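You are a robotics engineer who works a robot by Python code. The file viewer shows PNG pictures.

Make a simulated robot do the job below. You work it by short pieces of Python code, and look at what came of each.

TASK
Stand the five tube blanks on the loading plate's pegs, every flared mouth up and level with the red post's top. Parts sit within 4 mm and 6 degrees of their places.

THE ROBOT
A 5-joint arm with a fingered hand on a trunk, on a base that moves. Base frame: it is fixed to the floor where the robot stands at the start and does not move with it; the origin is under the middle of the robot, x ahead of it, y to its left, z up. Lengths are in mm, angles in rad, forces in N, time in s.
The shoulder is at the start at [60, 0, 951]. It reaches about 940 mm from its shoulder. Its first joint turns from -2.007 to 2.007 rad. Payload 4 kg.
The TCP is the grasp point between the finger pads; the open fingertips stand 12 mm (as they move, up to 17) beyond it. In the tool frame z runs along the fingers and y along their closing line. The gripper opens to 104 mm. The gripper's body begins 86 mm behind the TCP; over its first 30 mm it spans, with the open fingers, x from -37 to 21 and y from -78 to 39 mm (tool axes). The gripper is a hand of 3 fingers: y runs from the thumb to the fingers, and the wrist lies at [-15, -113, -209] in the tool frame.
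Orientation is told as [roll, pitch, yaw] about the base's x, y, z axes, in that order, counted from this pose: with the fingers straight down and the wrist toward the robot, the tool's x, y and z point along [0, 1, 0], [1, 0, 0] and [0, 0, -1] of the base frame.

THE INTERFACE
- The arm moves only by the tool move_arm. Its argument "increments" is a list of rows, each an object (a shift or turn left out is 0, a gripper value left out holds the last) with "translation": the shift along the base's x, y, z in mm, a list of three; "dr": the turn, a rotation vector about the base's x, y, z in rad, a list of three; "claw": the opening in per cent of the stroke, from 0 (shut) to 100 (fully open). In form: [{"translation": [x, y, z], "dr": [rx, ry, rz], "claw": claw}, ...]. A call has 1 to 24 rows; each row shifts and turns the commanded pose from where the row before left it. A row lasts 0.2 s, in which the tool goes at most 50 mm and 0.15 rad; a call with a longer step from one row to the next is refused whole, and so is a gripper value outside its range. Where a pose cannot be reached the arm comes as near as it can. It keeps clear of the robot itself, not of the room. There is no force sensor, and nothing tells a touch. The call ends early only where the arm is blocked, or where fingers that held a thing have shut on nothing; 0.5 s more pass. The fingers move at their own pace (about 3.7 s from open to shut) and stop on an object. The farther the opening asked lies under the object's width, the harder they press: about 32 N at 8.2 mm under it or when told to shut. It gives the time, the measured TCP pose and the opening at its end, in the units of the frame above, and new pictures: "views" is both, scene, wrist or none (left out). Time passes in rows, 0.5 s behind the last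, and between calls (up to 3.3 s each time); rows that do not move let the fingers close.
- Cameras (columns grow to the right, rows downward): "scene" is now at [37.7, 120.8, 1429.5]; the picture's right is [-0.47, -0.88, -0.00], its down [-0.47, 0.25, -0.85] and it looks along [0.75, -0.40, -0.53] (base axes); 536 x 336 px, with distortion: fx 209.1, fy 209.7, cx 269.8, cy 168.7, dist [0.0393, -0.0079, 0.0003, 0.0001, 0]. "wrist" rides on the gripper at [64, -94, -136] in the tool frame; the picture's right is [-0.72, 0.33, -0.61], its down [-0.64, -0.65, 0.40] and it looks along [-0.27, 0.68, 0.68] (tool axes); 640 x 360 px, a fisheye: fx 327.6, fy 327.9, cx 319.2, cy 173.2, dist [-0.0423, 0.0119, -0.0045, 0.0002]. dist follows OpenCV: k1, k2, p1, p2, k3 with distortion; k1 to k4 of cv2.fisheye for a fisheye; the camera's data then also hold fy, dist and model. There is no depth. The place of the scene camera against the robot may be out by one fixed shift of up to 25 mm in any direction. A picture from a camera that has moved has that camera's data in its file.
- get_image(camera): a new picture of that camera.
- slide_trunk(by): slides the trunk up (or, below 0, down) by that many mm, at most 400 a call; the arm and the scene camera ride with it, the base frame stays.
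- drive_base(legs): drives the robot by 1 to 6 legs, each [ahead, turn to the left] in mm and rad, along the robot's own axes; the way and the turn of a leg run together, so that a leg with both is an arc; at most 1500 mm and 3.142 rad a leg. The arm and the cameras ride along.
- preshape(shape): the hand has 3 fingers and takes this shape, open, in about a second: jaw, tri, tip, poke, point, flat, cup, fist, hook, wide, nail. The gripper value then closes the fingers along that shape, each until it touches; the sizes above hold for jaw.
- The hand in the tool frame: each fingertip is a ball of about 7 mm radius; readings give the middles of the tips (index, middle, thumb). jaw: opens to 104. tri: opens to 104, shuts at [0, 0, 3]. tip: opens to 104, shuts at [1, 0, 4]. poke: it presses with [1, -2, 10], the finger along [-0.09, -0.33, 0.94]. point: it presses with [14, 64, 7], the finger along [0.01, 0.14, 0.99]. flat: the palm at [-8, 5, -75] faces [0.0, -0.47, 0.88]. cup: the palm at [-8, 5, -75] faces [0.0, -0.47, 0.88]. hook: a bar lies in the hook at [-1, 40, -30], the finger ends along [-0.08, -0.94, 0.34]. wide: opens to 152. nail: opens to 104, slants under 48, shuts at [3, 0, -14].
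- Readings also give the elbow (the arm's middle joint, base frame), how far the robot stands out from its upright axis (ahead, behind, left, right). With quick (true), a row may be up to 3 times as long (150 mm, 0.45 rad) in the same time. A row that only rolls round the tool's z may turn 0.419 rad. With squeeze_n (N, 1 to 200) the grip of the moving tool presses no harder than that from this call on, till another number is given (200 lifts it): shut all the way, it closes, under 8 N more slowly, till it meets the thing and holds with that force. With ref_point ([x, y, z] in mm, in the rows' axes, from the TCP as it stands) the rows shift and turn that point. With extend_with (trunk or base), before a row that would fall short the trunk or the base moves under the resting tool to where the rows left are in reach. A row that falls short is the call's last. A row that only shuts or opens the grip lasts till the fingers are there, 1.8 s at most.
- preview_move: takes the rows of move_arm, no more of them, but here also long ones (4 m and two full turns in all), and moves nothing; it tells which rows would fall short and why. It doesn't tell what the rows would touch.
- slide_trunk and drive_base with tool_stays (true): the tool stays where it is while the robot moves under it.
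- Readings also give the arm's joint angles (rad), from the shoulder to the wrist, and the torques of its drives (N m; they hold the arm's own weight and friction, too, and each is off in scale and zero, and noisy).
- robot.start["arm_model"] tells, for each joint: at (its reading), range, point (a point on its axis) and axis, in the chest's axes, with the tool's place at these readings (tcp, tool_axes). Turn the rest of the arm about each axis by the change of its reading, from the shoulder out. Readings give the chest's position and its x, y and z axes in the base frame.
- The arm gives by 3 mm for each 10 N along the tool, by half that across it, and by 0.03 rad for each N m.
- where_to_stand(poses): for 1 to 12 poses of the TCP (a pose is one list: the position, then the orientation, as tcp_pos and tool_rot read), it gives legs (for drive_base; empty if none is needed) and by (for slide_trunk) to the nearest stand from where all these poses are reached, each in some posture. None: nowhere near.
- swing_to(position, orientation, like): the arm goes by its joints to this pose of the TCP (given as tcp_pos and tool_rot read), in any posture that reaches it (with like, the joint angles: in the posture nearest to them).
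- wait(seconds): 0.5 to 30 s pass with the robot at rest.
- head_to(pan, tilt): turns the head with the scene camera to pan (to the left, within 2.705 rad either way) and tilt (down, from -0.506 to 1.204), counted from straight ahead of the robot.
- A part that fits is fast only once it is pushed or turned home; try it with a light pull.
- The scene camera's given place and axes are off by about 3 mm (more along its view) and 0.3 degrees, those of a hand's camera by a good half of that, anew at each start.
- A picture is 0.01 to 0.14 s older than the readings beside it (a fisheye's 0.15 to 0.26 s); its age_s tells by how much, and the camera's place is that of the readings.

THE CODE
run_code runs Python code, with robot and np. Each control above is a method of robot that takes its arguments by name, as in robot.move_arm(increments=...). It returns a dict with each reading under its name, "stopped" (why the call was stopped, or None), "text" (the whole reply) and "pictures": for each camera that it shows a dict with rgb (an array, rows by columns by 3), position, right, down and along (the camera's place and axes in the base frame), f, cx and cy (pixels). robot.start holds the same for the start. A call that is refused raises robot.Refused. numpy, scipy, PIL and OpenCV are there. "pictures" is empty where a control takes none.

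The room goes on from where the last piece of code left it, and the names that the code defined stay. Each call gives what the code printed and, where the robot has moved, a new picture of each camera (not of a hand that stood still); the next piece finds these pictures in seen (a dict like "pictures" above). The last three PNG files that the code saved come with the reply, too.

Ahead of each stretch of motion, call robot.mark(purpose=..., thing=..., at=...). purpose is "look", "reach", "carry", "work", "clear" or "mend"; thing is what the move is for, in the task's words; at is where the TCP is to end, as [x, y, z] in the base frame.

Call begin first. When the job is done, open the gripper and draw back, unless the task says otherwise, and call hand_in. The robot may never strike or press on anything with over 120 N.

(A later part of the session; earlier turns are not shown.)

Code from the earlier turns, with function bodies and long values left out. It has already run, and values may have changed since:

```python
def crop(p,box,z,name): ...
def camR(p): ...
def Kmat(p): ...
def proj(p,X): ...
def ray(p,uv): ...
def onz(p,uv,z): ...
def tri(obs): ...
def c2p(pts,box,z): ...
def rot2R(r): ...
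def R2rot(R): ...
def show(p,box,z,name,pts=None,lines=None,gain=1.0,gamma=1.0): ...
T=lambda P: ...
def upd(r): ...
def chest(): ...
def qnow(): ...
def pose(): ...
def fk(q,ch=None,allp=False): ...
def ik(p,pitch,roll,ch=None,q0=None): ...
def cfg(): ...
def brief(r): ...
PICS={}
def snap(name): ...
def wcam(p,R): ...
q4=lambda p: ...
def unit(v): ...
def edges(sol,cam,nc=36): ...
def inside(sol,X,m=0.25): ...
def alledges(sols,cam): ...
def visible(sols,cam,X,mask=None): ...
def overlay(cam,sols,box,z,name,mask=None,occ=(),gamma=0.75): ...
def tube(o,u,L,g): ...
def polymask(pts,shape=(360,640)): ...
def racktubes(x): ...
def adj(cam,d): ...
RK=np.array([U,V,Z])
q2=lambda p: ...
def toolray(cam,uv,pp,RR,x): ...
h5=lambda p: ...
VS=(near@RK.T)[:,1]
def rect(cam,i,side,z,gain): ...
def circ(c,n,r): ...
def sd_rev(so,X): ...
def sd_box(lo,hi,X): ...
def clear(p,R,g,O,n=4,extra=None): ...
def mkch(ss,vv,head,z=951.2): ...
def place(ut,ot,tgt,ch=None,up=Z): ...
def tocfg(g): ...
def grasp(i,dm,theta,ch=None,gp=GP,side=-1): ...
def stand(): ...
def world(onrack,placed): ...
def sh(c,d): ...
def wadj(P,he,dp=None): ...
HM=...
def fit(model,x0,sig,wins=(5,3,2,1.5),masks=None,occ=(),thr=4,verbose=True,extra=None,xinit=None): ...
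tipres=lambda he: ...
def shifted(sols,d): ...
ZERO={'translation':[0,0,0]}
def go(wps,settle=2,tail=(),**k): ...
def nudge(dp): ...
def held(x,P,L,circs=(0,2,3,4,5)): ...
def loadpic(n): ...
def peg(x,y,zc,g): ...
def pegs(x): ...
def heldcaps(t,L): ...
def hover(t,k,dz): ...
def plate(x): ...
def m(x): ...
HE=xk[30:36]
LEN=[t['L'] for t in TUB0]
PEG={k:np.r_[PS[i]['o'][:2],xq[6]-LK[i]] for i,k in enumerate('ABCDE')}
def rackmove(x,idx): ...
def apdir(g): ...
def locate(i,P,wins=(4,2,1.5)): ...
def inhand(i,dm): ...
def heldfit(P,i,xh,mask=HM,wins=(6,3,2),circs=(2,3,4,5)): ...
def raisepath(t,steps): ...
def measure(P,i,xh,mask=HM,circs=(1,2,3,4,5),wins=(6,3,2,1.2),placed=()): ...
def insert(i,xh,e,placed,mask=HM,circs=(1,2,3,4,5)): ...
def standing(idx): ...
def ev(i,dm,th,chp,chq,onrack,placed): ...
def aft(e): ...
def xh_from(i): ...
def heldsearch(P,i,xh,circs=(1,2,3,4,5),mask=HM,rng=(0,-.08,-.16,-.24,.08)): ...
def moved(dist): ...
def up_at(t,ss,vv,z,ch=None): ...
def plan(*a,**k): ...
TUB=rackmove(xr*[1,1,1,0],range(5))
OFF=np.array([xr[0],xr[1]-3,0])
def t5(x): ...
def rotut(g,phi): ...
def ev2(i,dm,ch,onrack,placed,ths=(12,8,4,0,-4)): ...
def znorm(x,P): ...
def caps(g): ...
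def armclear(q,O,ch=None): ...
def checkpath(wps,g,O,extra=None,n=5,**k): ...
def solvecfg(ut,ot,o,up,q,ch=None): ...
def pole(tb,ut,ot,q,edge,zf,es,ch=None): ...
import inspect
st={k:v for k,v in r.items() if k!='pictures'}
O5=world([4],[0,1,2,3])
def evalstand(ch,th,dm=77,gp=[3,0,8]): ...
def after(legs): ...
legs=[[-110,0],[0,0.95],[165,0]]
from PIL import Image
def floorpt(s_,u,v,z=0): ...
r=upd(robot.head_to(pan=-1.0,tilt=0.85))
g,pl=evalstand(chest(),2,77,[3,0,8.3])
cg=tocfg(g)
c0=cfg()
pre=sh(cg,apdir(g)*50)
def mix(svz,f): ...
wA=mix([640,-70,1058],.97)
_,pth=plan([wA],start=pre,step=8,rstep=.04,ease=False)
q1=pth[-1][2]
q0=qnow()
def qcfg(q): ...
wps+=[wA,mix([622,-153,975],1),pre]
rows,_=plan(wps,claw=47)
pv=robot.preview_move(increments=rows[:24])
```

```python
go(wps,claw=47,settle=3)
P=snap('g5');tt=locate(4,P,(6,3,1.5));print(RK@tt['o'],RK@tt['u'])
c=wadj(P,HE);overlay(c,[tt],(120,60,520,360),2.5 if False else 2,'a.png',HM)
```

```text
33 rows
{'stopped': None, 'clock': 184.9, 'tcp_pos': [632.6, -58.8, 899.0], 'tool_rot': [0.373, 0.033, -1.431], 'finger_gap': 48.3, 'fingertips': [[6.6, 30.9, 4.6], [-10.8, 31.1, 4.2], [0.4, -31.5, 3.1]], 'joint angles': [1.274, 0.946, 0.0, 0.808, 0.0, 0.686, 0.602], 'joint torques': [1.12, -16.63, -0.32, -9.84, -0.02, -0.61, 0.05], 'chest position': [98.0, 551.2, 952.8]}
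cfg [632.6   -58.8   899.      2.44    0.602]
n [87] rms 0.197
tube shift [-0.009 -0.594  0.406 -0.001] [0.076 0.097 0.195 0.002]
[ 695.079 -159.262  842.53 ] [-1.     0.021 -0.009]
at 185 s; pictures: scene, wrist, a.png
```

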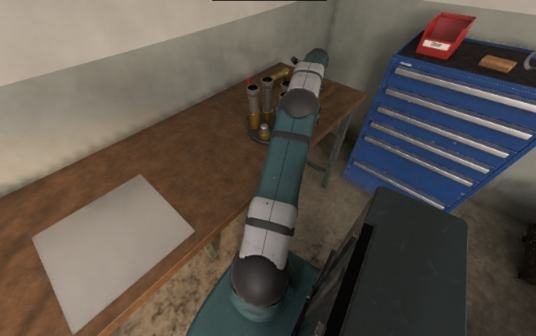

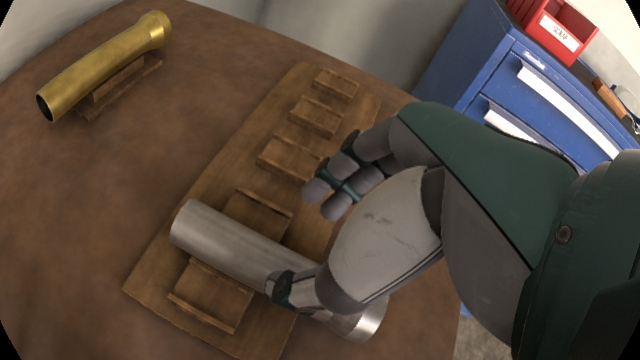

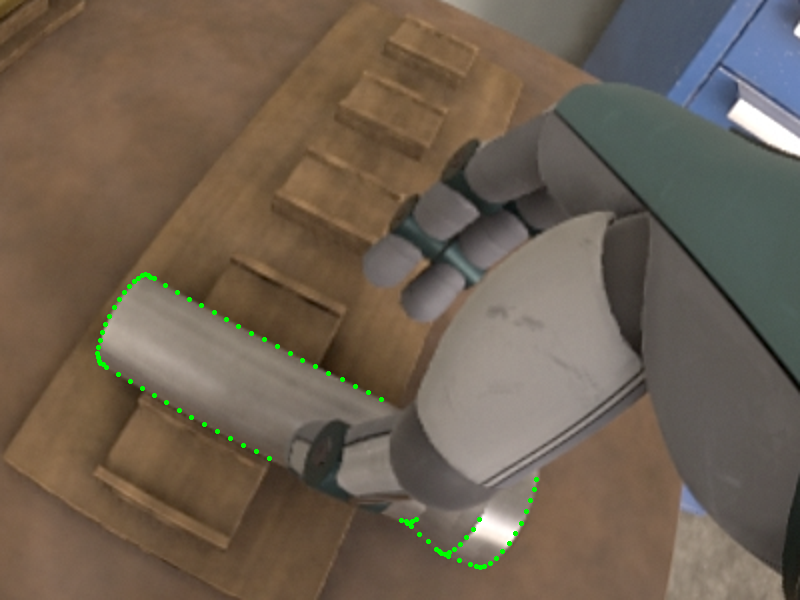

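```python
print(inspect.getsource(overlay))
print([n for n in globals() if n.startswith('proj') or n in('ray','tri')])
from PIL import ImageDraw
def drawpts(c,X,box,z,name):
    im=Image.fromarray(c['rgb']).crop(box).resize(((box[2]-box[0])*z,(box[3]-box[1])*z),Image.LANCZOS);dr=ImageDraw.Draw(im)
    for u,v in proj(c,X): x=(u-box[0]+.5)*z;y=(v-box[1]+.5)*z;dr.ellipse([x-1.5,y-1.5,x+1.5,y+1.5],fill='lime')
    im.save(name)
X=np.array([[s1,VS[i]+e_,838] for i in range(5) for e_ in(-17.7,17.7) for s1 in np.linspace(622,674,7)]+[[s1,VS[i]+17.7,824] for i in range(5) for s1 in (622,674)])+OFF
drawpts(c,X@RK,(150,110,350,345),5,'a.png')
drawpts(wadj(PICS['u3'],HE),X@RK,(60,0,220,200),5,'b.png')
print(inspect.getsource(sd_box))
```

```text
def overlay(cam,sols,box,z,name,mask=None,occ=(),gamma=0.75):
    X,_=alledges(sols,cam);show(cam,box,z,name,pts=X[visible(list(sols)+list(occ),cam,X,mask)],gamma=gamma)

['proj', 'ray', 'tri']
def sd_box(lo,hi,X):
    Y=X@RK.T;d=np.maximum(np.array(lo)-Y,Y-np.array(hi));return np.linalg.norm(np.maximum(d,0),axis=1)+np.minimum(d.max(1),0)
at 185 s; pictures: a.png, b.png
```

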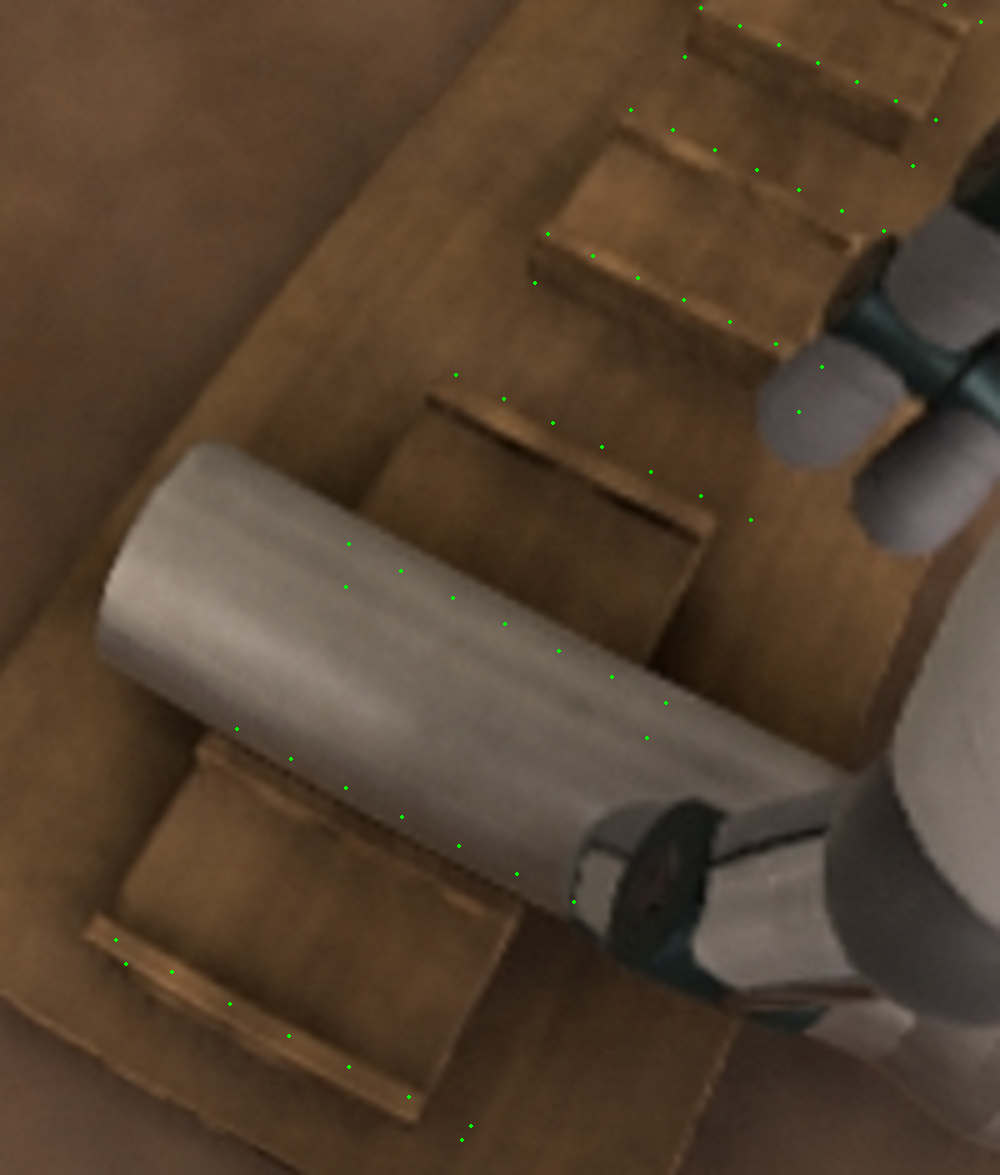

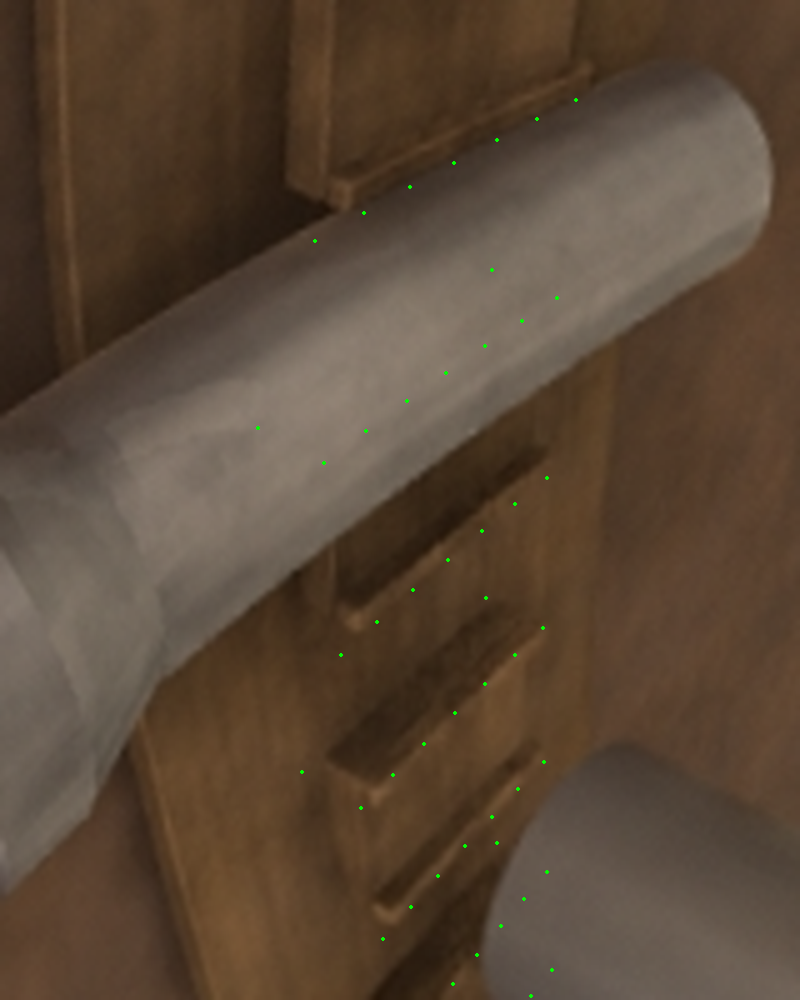

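```python
TUB[4]=tt;O5=world([4],[0,1,2,3])
g=grasp(4,77,np.radians(2.5),gp=np.array([3,0,8.7]));cg=tocfg(g)
res=checkpath([cg],48,O5);print(plan.bad)
if plan.bad==0:
    go([sh(cg,apdir(g)*15),cg],step=10,settle=3)
    P=snap('g5b');tt=locate(4,P);print(RK@tt['o'],RK@tt['u']);inhand(4,77);T5old=TUB[4];TUB[4]=tt;inhand(4,77)
    c=wadj(P,HE);overlay(c,[tt],(120,60,520,360),2,'a.png',HM)
```

```text
[(1.0, 'cr2', 'index', [633.0, -57.0, 849.0]), (3.8, 'cr1', 'thumb', [633.0, -57.0, 849.0]), (5.9, 'T5', 'middle', [633.0, -57.0, 849.0]), (7.6, 'rackbase', 'middle', [633.0, -57.0, 849.0]), (16.6, 'table', 'middle', [633.0, -57.0, 849.0])]
0
10 rows
{'stopped': None, 'clock': 187.2, 'tcp_pos': [634.4, -58.3, 849.5], 'tool_rot': [0.37, 0.044, -1.43], 'finger_gap': 48.3, 'fingertips': [[6.6, 30.9, 4.6], [-10.8, 31.1, 4.2], [0.4, -31.5, 3.1]], 'joint angles': [1.271, 0.984, 0.0, 0.873, 0.0, 0.592, 0.602], 'joint torques': [1.65, -16.81, -0.21, -9.44, 0.01, -0.69, 0.1], 'chest position': [98.0, 551.2, 952.8]}
cfg [634.4   -58.3   849.5     2.449   0.602]
n [77] rms 0.176
tube shift [ 1.048 -0.396  0.311 -0.   ] [0.063 0.088 0.124 0.002]
[ 696.05  -159.829  842.842] [-1.     0.021 -0.009]
grip pt [ 1.764 -1.411  8.938] ut [-0.936 -0.    -0.353] tips beyond axis [-5.766  0.006 -4.979] lateral [ 32.311  32.511 -30.089]
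grip pt [ 2.801 -0.886  8.981] ut [-0.936 -0.    -0.353] tips beyond axis [-5.44   0.332 -4.653] lateral [ 31.786  31.986 -30.614]
at 187 s; pictures: scene, wrist, a.png
```

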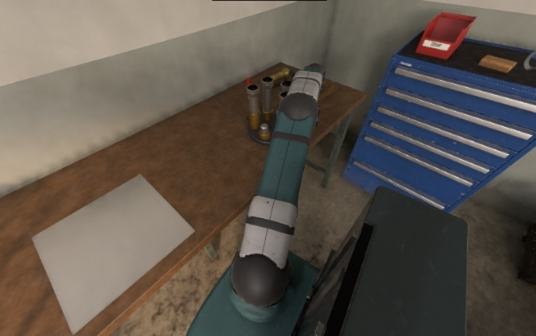

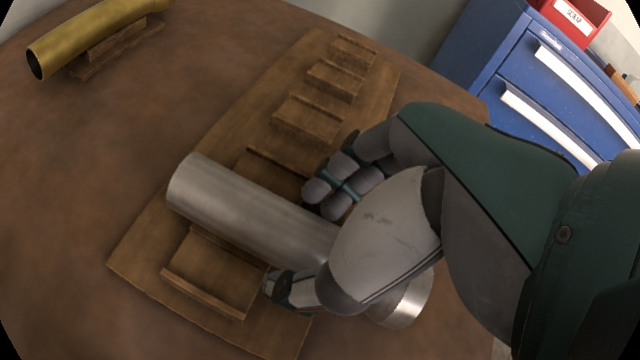

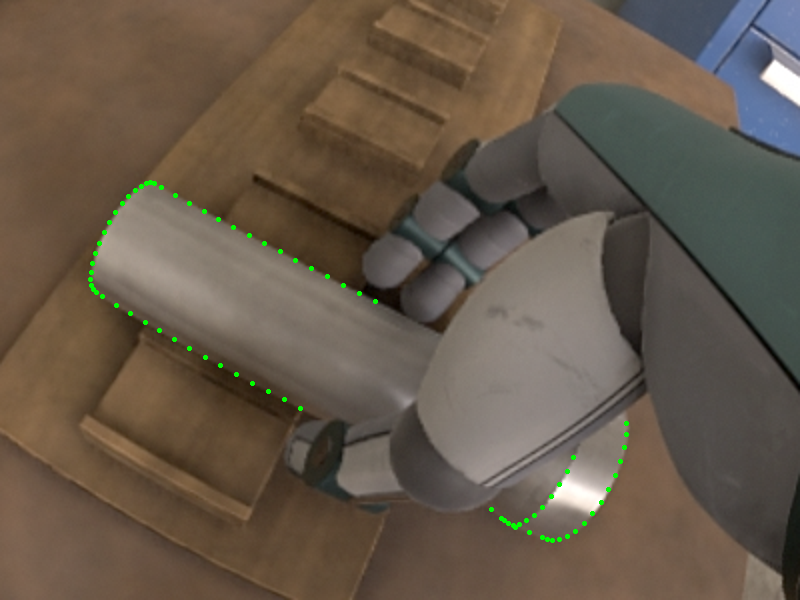

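```python
xh=xh_from(4);print(xh)
r=upd(robot.move_arm(increments=[{'claw':26},dict(ZERO),dict(ZERO)]));brief(r)
P=snap('g5c');xh,t,c=heldfit(P,4,xh,HM,(4,2,1.2),(1,2,3,4,5));print(znorm(xh,P))
overlay(c,[t],(120,60,520,360),2,'a.png',HM)
```

```text
[-0.887  7.923  0.     0.378 76.363]
{'stopped': None, 'clock': 189.8, 'tcp_pos': [634.5, -58.1, 849.6], 'tool_rot': [0.369, 0.042, -1.429], 'finger_gap': 30.4, 'fingertips': [[6.5, 22.1, 4.1], [-11.1, 23.9, 4.1], [-0.5, -23.8, 3.6]], 'joint angles': [1.271, 0.984, 0.0, 0.874, 0.0, 0.588, 0.604], 'joint torques': [0.97, -15.98, -0.2, -7.95, -0.08, -0.43, 0.0], 'chest position': [97.8, 551.3, 952.9]}
n [75] rms 0.205
xh [ 1.596  7.881  0.007  0.388 76.6  ] sd [0.096 0.153 0.005 0.008 0.172] 
tips beyond axis [-5.876  0.489 -3.811] tip gap [-3.832 -2.75   0.535] axis [-0.991 -0.135  0.001]
(np.float64(5.486499380657148), np.float64(4.661499380657147))
at 190 s; pictures: scene, wrist, a.png
```

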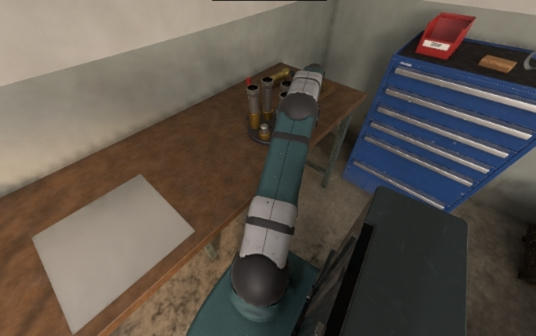

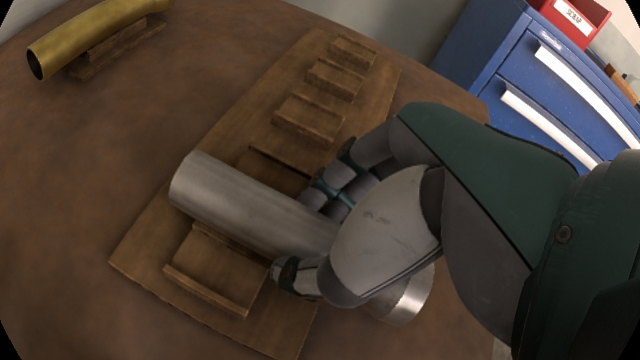

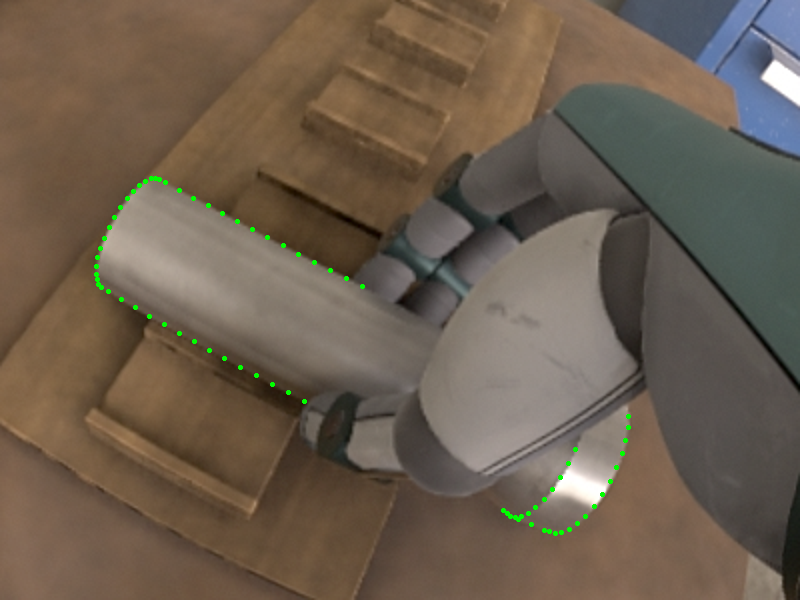

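```python
pl=place(t['ut'],t['ot'],PEG['D'])
robot.mark(purpose='carry',thing='last tube blank (150 mm) to its peg on the loading plate',at=[float(v) for v in pl['p']])
go([nudge([0,0,18])],step=4,settle=3)
P=snap('l5');xh,t,c=heldsearch(P,4,xh,rng=(0,-.08,.08));print(znorm(xh,P))
overlay(c,[t],(120,60,520,360),2,'a.png',HM)
```

```text
9 rows
{'stopped': None, 'clock': 192.1, 'tcp_pos': [635.0, -58.2, 865.5], 'tool_rot': [0.369, 0.042, -1.429], 'finger_gap': 25.5, 'fingertips': [[5.7, 19.8, 4.1], [-11.3, 20.3, 3.9], [-0.6, -20.0, 2.9]], 'joint angles': [1.271, 0.974, 0.0, 0.846, 0.0, 0.628, 0.602], 'joint torques': [0.96, -16.7, -0.19, -9.0, -0.05, -0.61, 0.14], 'chest position': [98.0, 551.2, 952.8]}
cfg [635.    -58.2   865.5     2.448   0.602]
n [27] rms 0.301
xh [ 2.861 11.402  0.043  0.593 76.741] sd [0.458 1.149 0.01  0.025 0.79 ] 
tips beyond axis [-9.188 -0.684 -7.005] tip gap [-5.91  -7.194 -1.408] axis [-0.98  -0.11   0.167]
(np.float64(7.110425926199733), np.float64(7.0854259261997345))
at 192 s; pictures: scene, wrist, a.png
```

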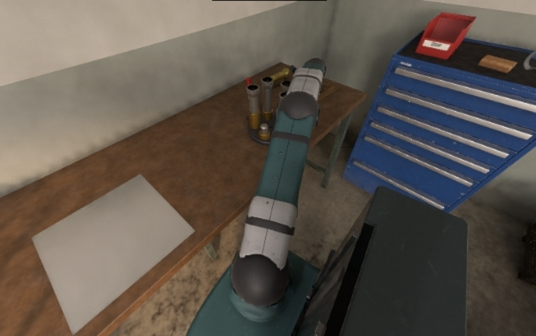

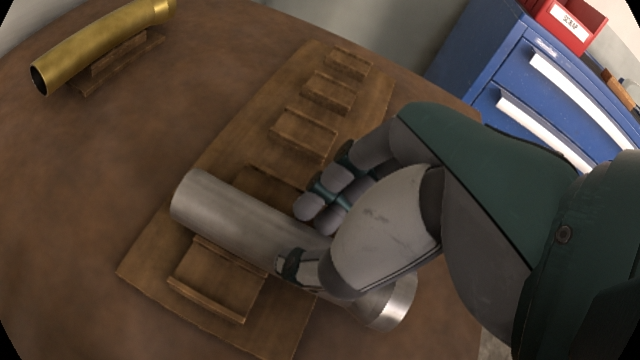

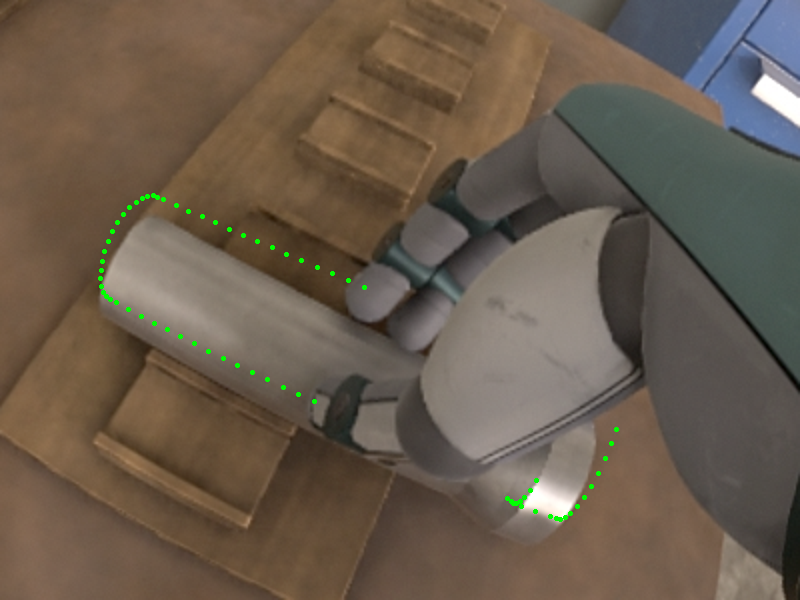

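```python
import linecache,re
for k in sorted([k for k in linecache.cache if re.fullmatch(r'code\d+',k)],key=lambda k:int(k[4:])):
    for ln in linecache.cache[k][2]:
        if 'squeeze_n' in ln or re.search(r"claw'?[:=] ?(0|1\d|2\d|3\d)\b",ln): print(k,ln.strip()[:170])
tt=locate(4,P,(6,3,1.5));print(RK@tt['o'],RK@tt['u'])
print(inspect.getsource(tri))
ims=[Image.fromarray(PICS[n]['w']['rgb']).crop((150,130,390,330)).resize((720,600),Image.LANCZOS) for n in('g5b','g5c')]
im=Image.new('RGB',(1440,600));im.paste(ims[0],(0,0));im.paste(ims[1],(720,0));im.point(lambda v:255*(v/255)**.7).save('a.png')
```

```text
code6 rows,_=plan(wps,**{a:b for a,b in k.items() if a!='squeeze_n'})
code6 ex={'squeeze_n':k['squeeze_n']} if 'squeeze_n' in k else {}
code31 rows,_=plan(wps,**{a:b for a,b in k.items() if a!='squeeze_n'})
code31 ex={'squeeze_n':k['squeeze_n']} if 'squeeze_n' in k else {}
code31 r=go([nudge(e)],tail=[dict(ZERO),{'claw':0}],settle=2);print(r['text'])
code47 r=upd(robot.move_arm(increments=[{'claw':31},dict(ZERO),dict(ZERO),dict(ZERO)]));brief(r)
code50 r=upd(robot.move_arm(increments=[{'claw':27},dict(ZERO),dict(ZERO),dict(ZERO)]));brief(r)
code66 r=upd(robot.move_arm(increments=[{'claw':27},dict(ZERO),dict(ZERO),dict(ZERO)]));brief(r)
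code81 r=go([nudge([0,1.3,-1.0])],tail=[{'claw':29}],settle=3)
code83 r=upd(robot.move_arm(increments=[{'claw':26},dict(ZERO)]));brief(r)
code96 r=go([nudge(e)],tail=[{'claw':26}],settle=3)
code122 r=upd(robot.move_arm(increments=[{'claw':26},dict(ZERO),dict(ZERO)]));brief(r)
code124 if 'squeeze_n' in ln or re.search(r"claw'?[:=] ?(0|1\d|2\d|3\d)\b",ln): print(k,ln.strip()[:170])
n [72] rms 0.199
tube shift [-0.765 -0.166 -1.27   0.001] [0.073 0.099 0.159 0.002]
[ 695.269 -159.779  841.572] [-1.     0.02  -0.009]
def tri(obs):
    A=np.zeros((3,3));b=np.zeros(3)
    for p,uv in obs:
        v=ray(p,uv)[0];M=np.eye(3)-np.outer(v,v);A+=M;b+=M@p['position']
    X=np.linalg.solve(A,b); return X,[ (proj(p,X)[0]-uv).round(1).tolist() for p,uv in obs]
at 192 s; pictures: a.png
```

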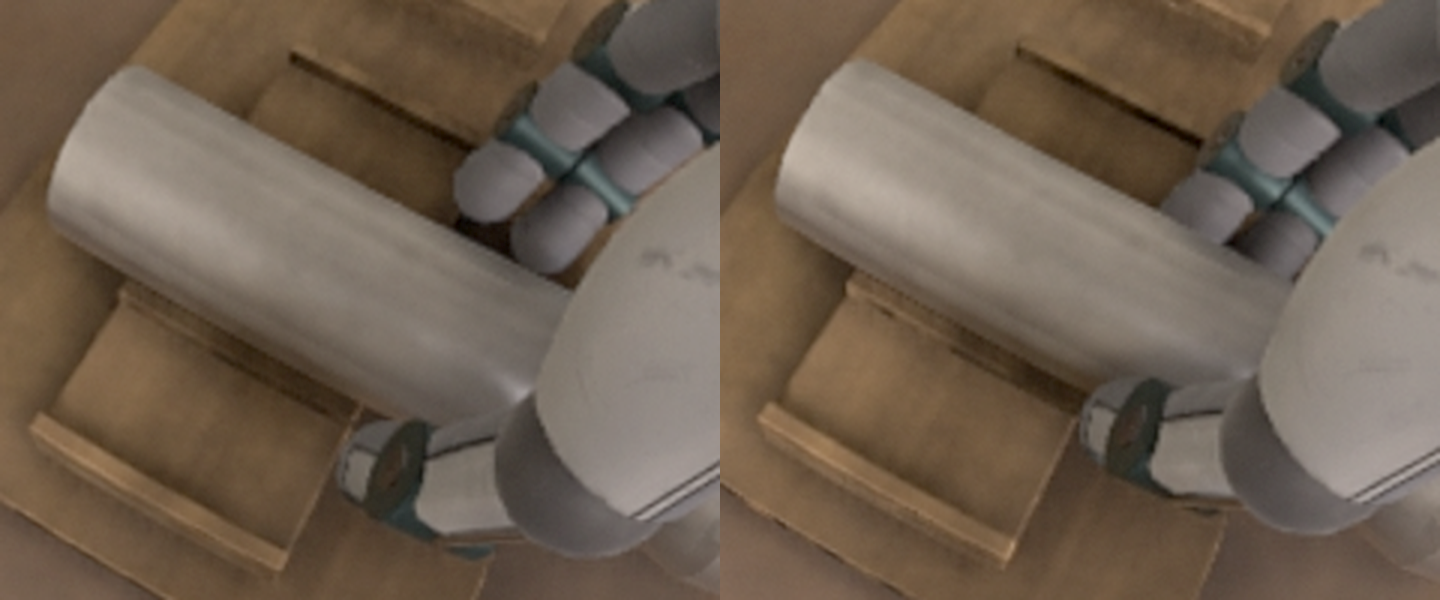

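```python
show(wadj(PICS['g5'],HE),(160,125,330,340),5,'a.png')
show(wadj(PICS['u3'],HE),(100,0,200,195),6,'b.png')
show(wadj(PICS['b3'],HE),(140,0,230,150),7,'c.png')
```

```text
at 192 s; pictures: a.png, b.png, c.png
```

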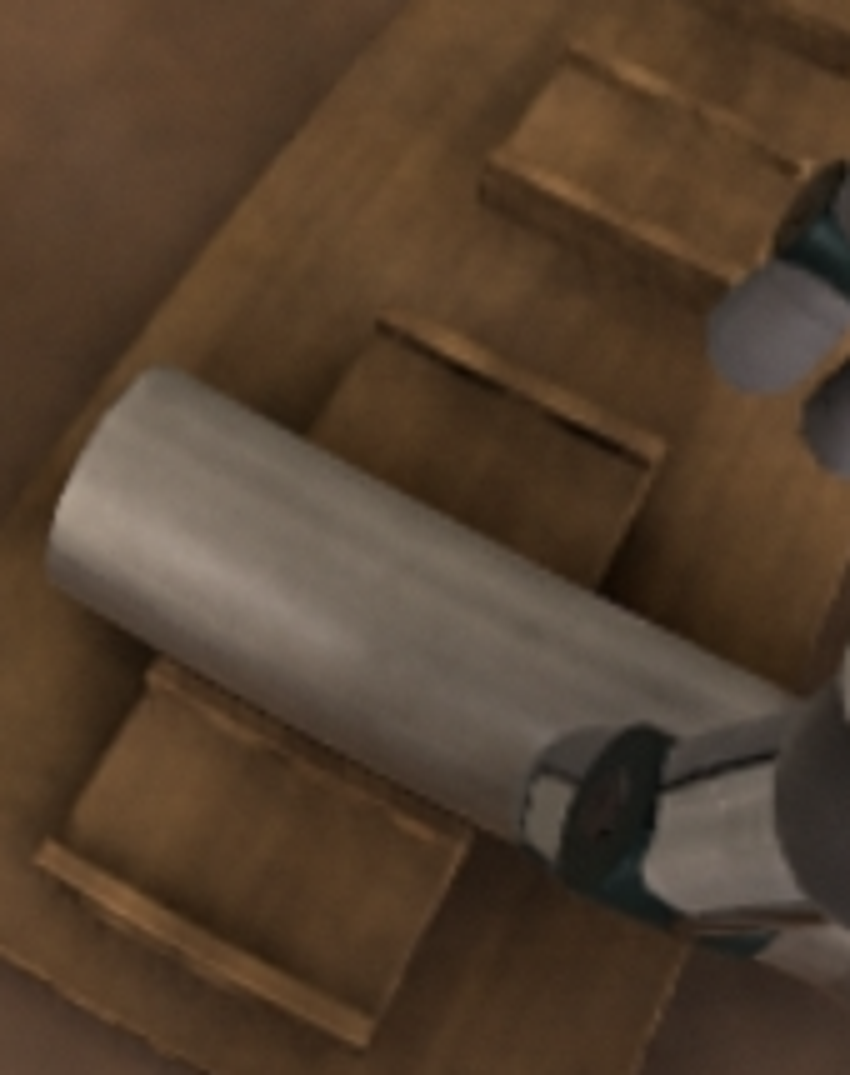

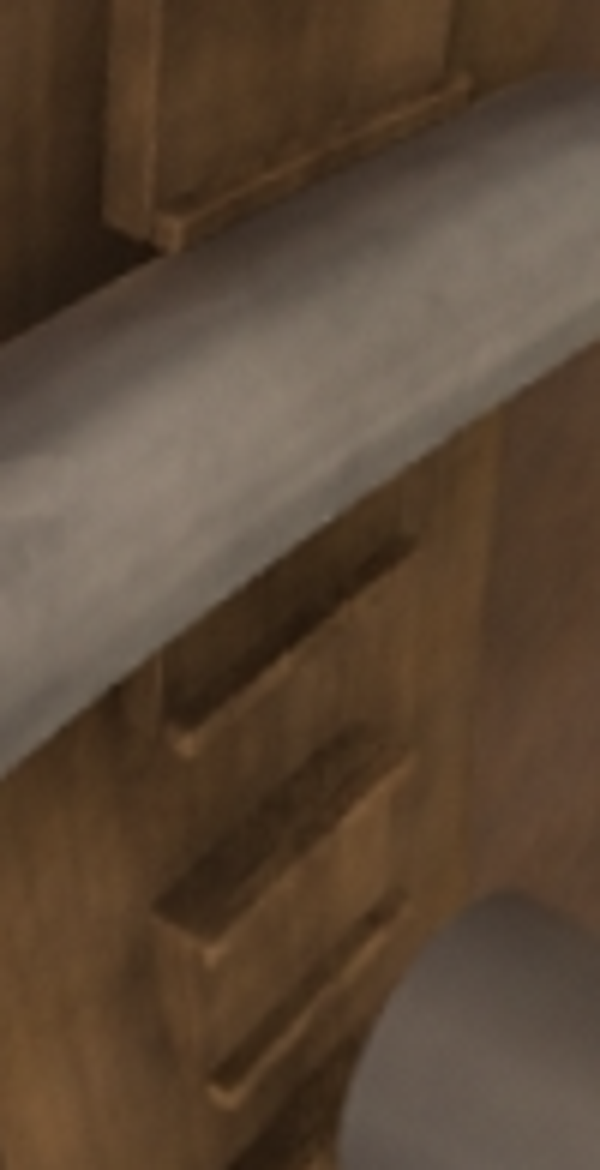

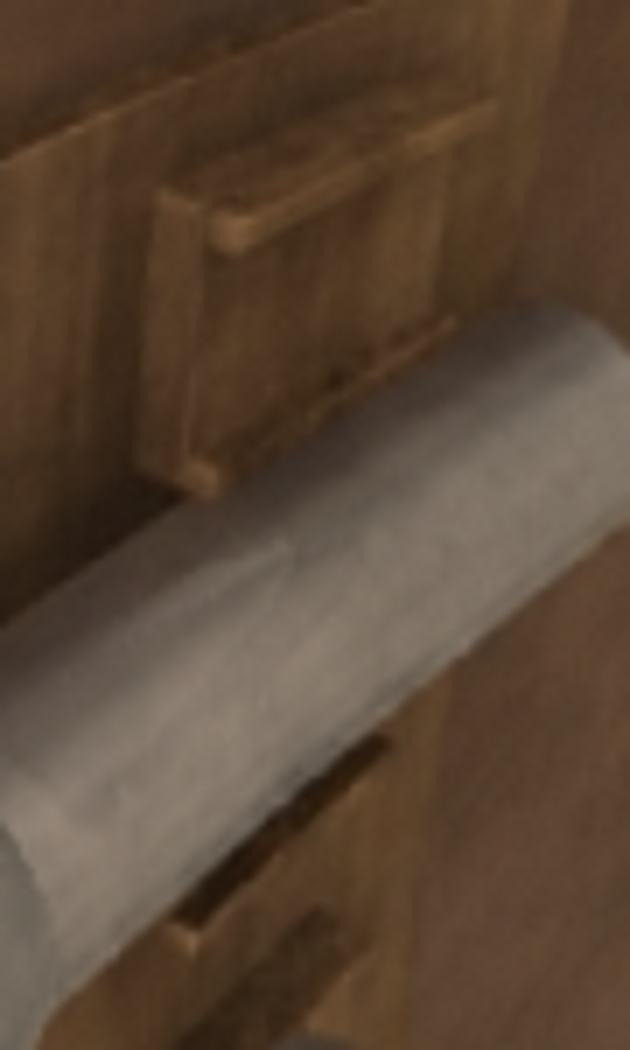

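```python
cg5=wadj(PICS['g5'],HE);cu3=wadj(PICS['u3'],HE)
A_=lambda x,y:np.array([160+(x+.5)/5-.5,125+(y+.5)/5-.5]);B_=lambda x,y:np.array([100+(x+.5)/6-.5,(y+.5)/6-.5])
for nm,a,b in [('c1 right near',(472,832),(183,252)),('c1 right far',(161,655),(470,97)),('c2 right near',(667,443),(197,758)),('c3 left far',(485,166),(413,748))]:
    X,e=tri([(cg5,A_(*a)),(cu3,B_(*b))]);print(nm,RK@X,e)
def onz(c,uv,z): v=ray(c,uv)[0];o=np.array(c['position']);return RK@(o+v*(z-o[2])/v[2])
for nm,a in [('c1 L near',(364,1049)),('c1 L far',(34,862)),('c1 R near',(472,832)),('c1 R far',(161,655)),('c2 R near',(667,443)),('c3 L far',(485,166))]: print(nm,onz(cg5,A_(*a),837))
ims=[Image.fromarray(PICS[n]['w']['rgb']).crop((150,130,450,340)).resize((750,525),Image.LANCZOS) for n in('p44','g5c','l3','l5')]
im=Image.new('RGB',(1500,1050))
for k,i_ in enumerate(ims): im.paste(i_,(750*(k%2),525*(k//2)))
im.point(lambda v:255*(v/255)**.7).save('a.png')
print(PICS['p44']['tips'],PICS['g5c']['tips'])
```

```text
c1 right near [ 627.019 -139.265  839.303] [[1.2, -1.0], [0.2, -1.7]]
c1 right far [ 676.402 -140.536  838.22 ] [[0.0, -0.0], [0.0, -0.1]]
c2 right near [ 625.929 -209.581  839.222] [[0.7, -0.5], [-0.1, -0.9]]
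c3 left far [ 674.287 -245.009  837.54 ] [[0.8, -0.6], [-0.1, -1.0]]
c1 L near [ 628.027 -104.324  837.   ]
c1 L far [ 677.435 -105.429  837.   ]
c1 R near [ 627.442 -138.965  837.   ]
c1 R far [ 676.698 -140.893  837.   ]
c2 R near [ 626.228 -210.351  837.   ]
c3 L far [ 674.733 -244.459  837.   ]
[[6.5, 21.3, 4.3], [-10.3, 21.6, 2.5], [0.2, -23.8, 2.7]] [[6.5, 22.1, 4.1], [-11.1, 23.9, 4.1], [-0.5, -23.8, 3.6]]
at 192 s; pictures: a.png
```

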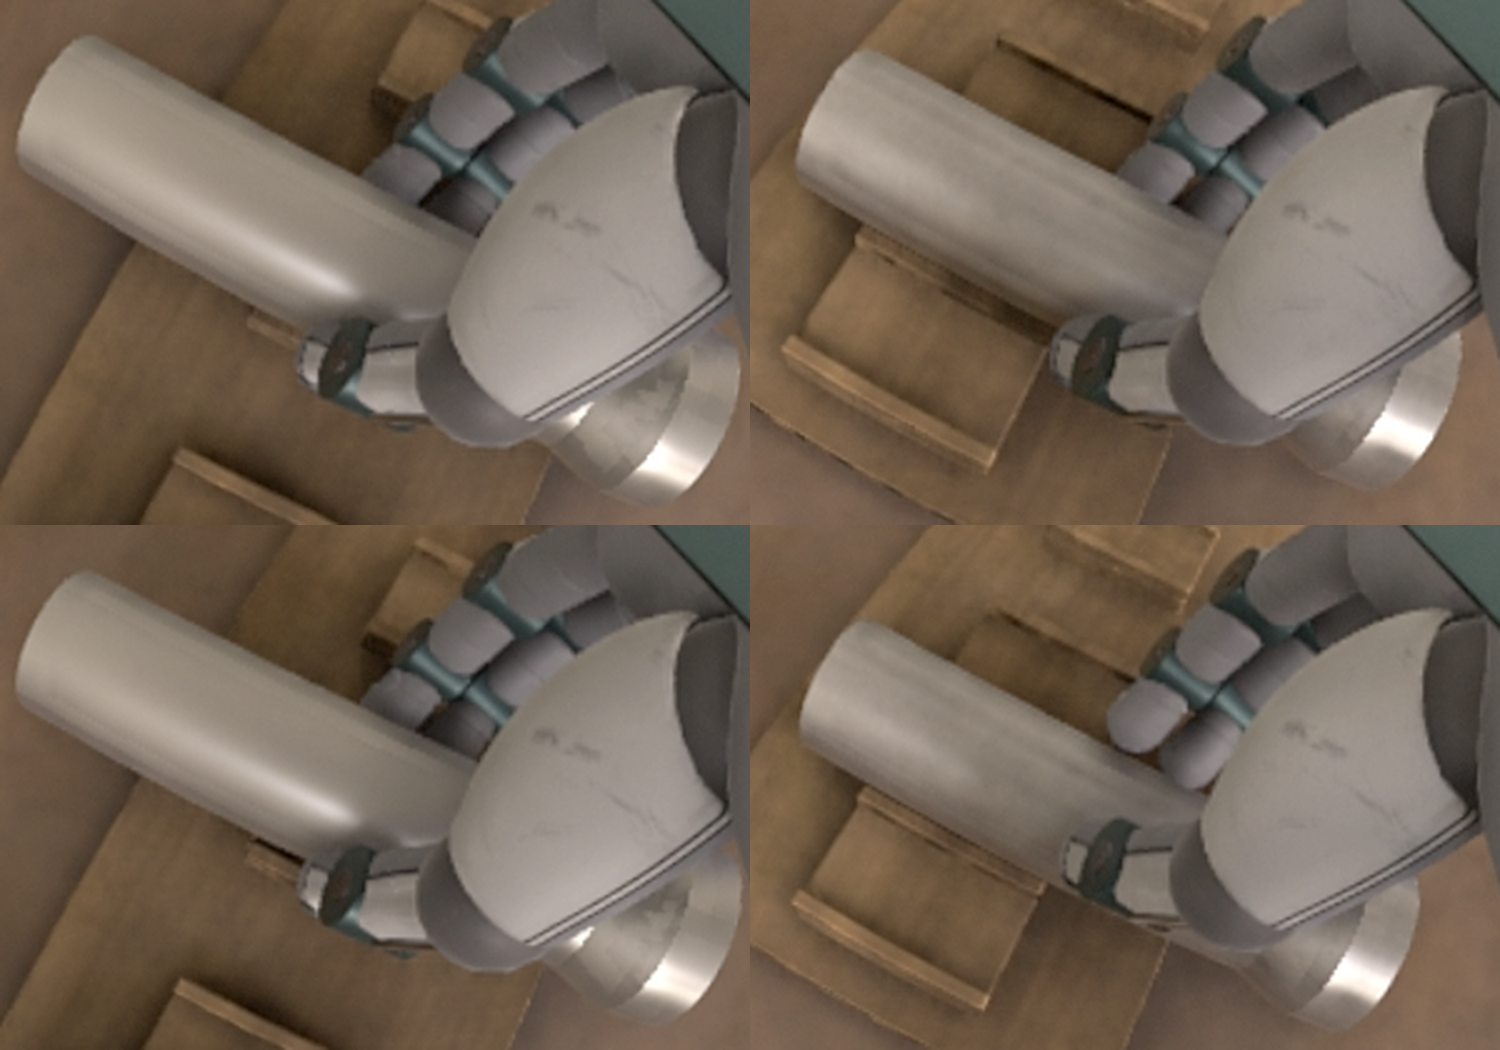

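```python
g=grasp(4,75.5,np.radians(0.5),gp=np.array([3,1.0,7.3]));cg=tocfg(g);print(g['q'],g['ut'],cg-cfg())
O5=world([4],[0,1,2,3])
res=checkpath([cg],44,O5);print(plan.bad)
if plan.bad==0:
    robot.mark(purpose='mend',thing='last tube blank (150 mm), which stayed on the rack',at=[float(v) for v in g['p']])
    rows,_=plan([cg],step=7)
    r=upd(robot.move_arm(increments=[{'claw':43}]+rows+[dict(ZERO)]*3));brief(r)
    P=snap('g5d');tt=locate(4,P);print(RK@tt['o'],RK@tt['u']);inhand(4,75.5);T5old=TUB[4];TUB[4]=tt;inhand(4,75.5);print(xh_from(4))
    p,R=pose();print((np.array(st['fingertips'])@R.T+p)@RK.T)
    c=wadj(P,HE);overlay(c,[tt],(120,60,520,360),2,'a.png',HM)
```

```text
[1.272 0.951 0.959 0.5   0.604] [-0.929  0.    -0.371] [ -2.078   1.877 -17.702  -0.038   0.002]
[(1.1, 'cr2', 'index', [633.0, -56.0, 848.0]), (2.0, 'cr1', 'thumb', [633.0, -56.0, 848.0]), (3.0, 'T5', 'middle', [633.0, -56.0, 848.0]), (7.4, 'rackbase', 'middle', [633.0, -56.0, 848.0]), (16.4, 'table', 'middle', [633.0, -56.0, 848.0])]
0
{'stopped': None, 'clock': 194.3, 'tcp_pos': [632.0, -55.6, 848.8], 'tool_rot': [0.389, 0.015, -1.433], 'finger_gap': 44.1, 'fingertips': [[5.5, 29.0, 4.2], [-10.7, 29.9, 4.6], [-0.1, -29.4, 3.1]], 'joint angles': [1.271, 0.949, 0.0, 0.955, 0.0, 0.511, 0.609], 'joint torques': [1.59, -16.54, -0.11, -9.63, -0.05, -0.7, 0.09], 'chest position': [98.0, 551.2, 952.8]}
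n [72] rms 0.189
tube shift [ 1.339 -1.467  0.46   0.004] [0.075 0.097 0.143 0.002]
[ 697.142 -161.203  843.302] [-1.     0.017 -0.009]
grip pt [3.383 1.88  8.52 ] ut [-0.929  0.002 -0.371] tips beyond axis [-4.797  1.585 -3.74 ] lateral [ 27.12  28.02 -31.28]
grip pt [4.608 3.509 8.498] ut [-0.929  0.006 -0.371] tips beyond axis [-4.322  2.061 -3.265] lateral [ 25.491  26.391 -32.909]
[ 3.54   6.656 -0.007  0.4   79.831]
[[ 620.885 -185.435  846.565]
 [ 606.032 -185.89   840.038]
 [ 616.654 -126.91   846.335]]
at 194 s; pictures: scene, wrist, a.png
```

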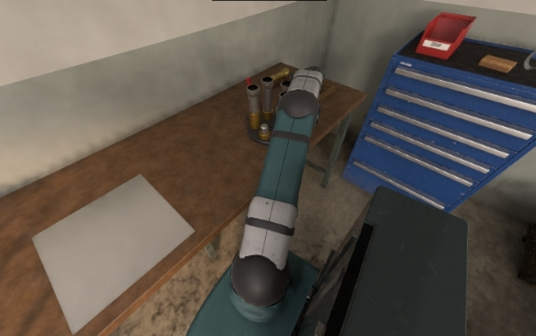

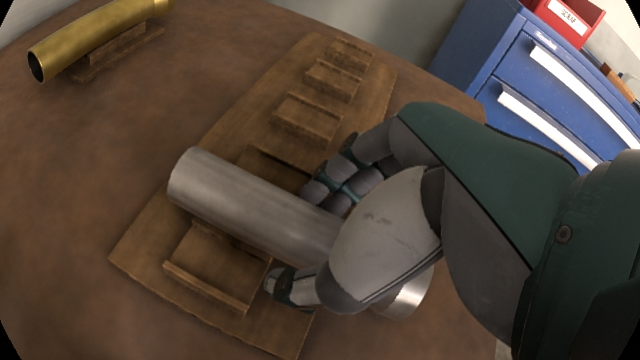

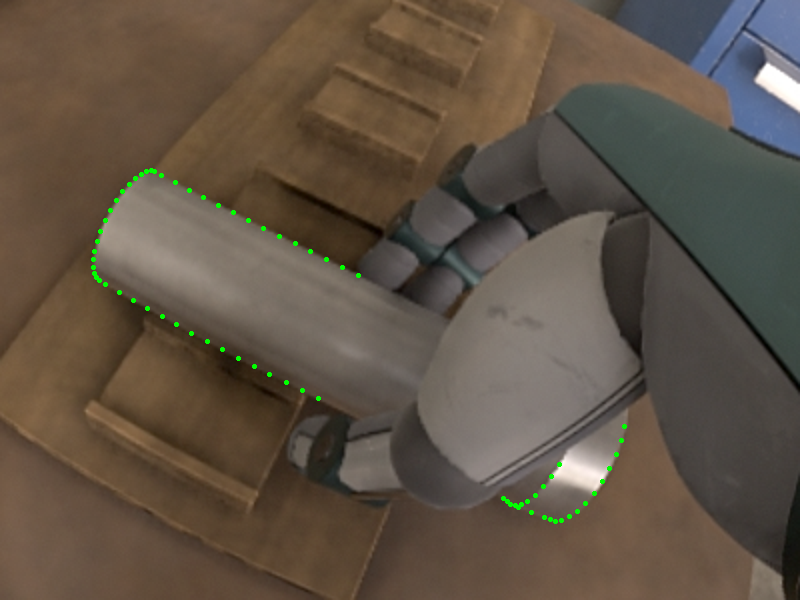

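```python
p,R=pose();e=R[:,1]*2.0-TUB[4]['u']*1.8+np.array([0,0,-0.8]);print(e)
r=go([nudge(e)],tail=[{'claw':24}],settle=3)
P=snap('g5e');xh,t,c=heldfit(P,4,np.array([1.4,6.0,0,0.4,78]),HM,(6,3,1.5),(1,2,3,4,5));print(znorm(xh,P))
overlay(c,[t],(120,60,520,360),2,'a.png',HM)
```

```text
[ 2.056 -1.723 -0.814]
5 rows
{'stopped': None, 'clock': 196.4, 'tcp_pos': [634.7, -56.7, 846.4], 'tool_rot': [0.391, 0.013, -1.433], 'finger_gap': 28.6, 'fingertips': [[6.6, 21.6, 4.3], [-11.4, 21.8, 3.9], [-0.1, -23.3, 3.2]], 'joint angles': [1.271, 0.958, 0.0, 0.941, 0.0, 0.515, 0.609], 'joint torques': [0.71, -16.4, -0.14, -9.22, -0.07, -0.54, 0.06], 'chest position': [98.0, 551.1, 952.8]}
cfg [634.7   -56.7   846.4     2.414   0.609]
n [74] rms 0.184
xh [ 1.494  5.127 -0.007  0.399 76.276] sd [0.094 0.16  0.005 0.009 0.181] 
tips beyond axis [-3.214  3.083 -1.753] tip gap [-4.736 -4.66  -0.272] axis [-0.99  -0.143 -0.012]
(np.float64(2.8870799950647044), np.float64(1.6620799950647047))
at 196 s; pictures: scene, wrist, a.png
```

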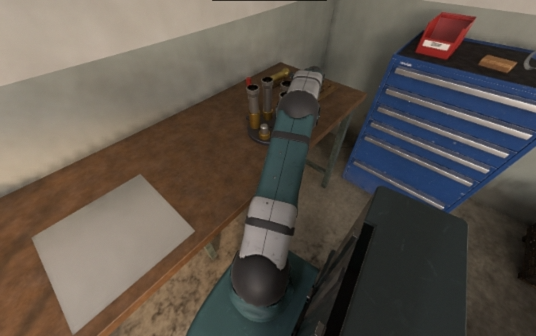

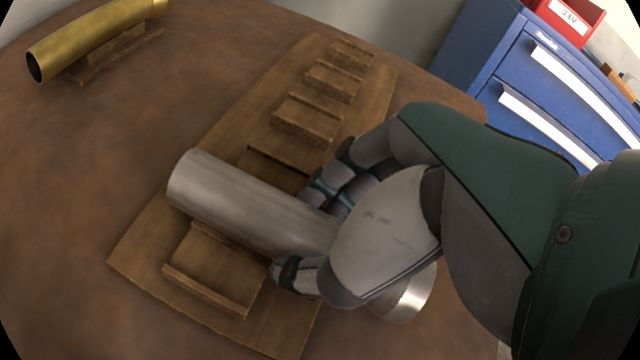

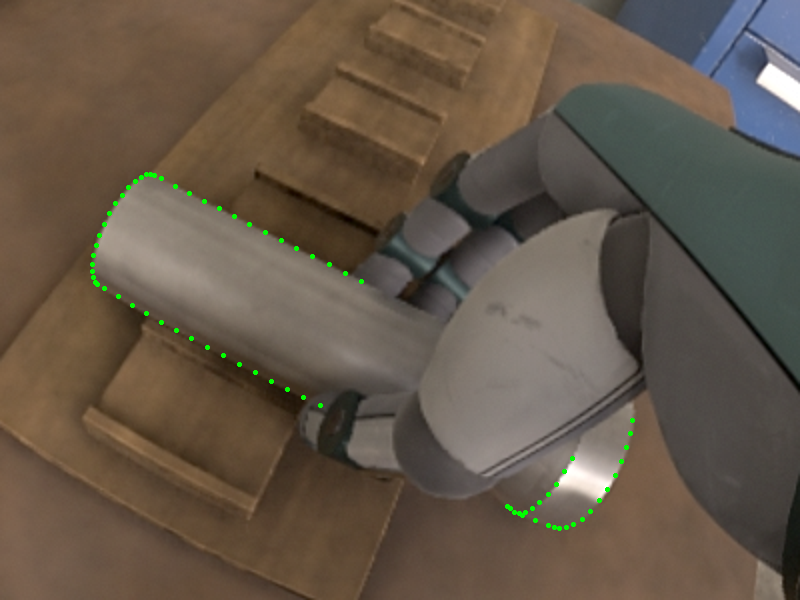

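```python
go([nudge([0,0,8])],step=2.5,settle=3)
P=snap('l5b');xh,t,c=heldsearch(P,4,xh,rng=(0,-.08,.08,.16));print(znorm(xh,P));print(RK@t['o'],RK@(t['o']+t['u']*LEN[4]))
overlay(c,[t],(120,60,520,360),2,'a.png',HM)
ce=wadj(PICS['g5e'],HE)
pts=np.array([onz(ce,np.array(uv,float),z) for uv,z in [((107,262),824),((245,318),837),((162,269),837),((265,273),837),((315,33),824)]])@RK
show(c,(90,20,400,340),3,'b.png',pts=pts,gamma=.7)
```

```text
8 rows
{'stopped': None, 'clock': 198.1, 'tcp_pos': [634.7, -56.8, 853.3], 'tool_rot': [0.389, 0.015, -1.433], 'finger_gap': 28.7, 'fingertips': [[6.7, 20.6, 4.0], [-11.0, 21.7, 3.8], [0.7, -23.2, 2.6]], 'joint angles': [1.271, 0.955, 0.0, 0.929, 0.0, 0.534, 0.609], 'joint torques': [1.61, -17.69, -0.12, -10.93, -0.07, -1.1, 0.09], 'chest position': [98.1, 551.0, 952.8]}
cfg [634.7   -56.8   853.3     2.418   0.609]
n [71] rms 0.208
xh [ 1.628  3.839 -0.01   0.428 79.433] sd [0.122 0.211 0.005 0.01  0.222] 
tips beyond axis [-2.487  4.289 -1.415] tip gap [-5.944 -4.697 -0.266] axis [-0.989 -0.146  0.015]
(np.float64(1.396955666406385), np.float64(-0.27804433359361314))
[ 698.189 -160.674  848.532] [ 547.853 -158.533  850.788]
at 198 s; pictures: scene, wrist, a.png, b.png
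```

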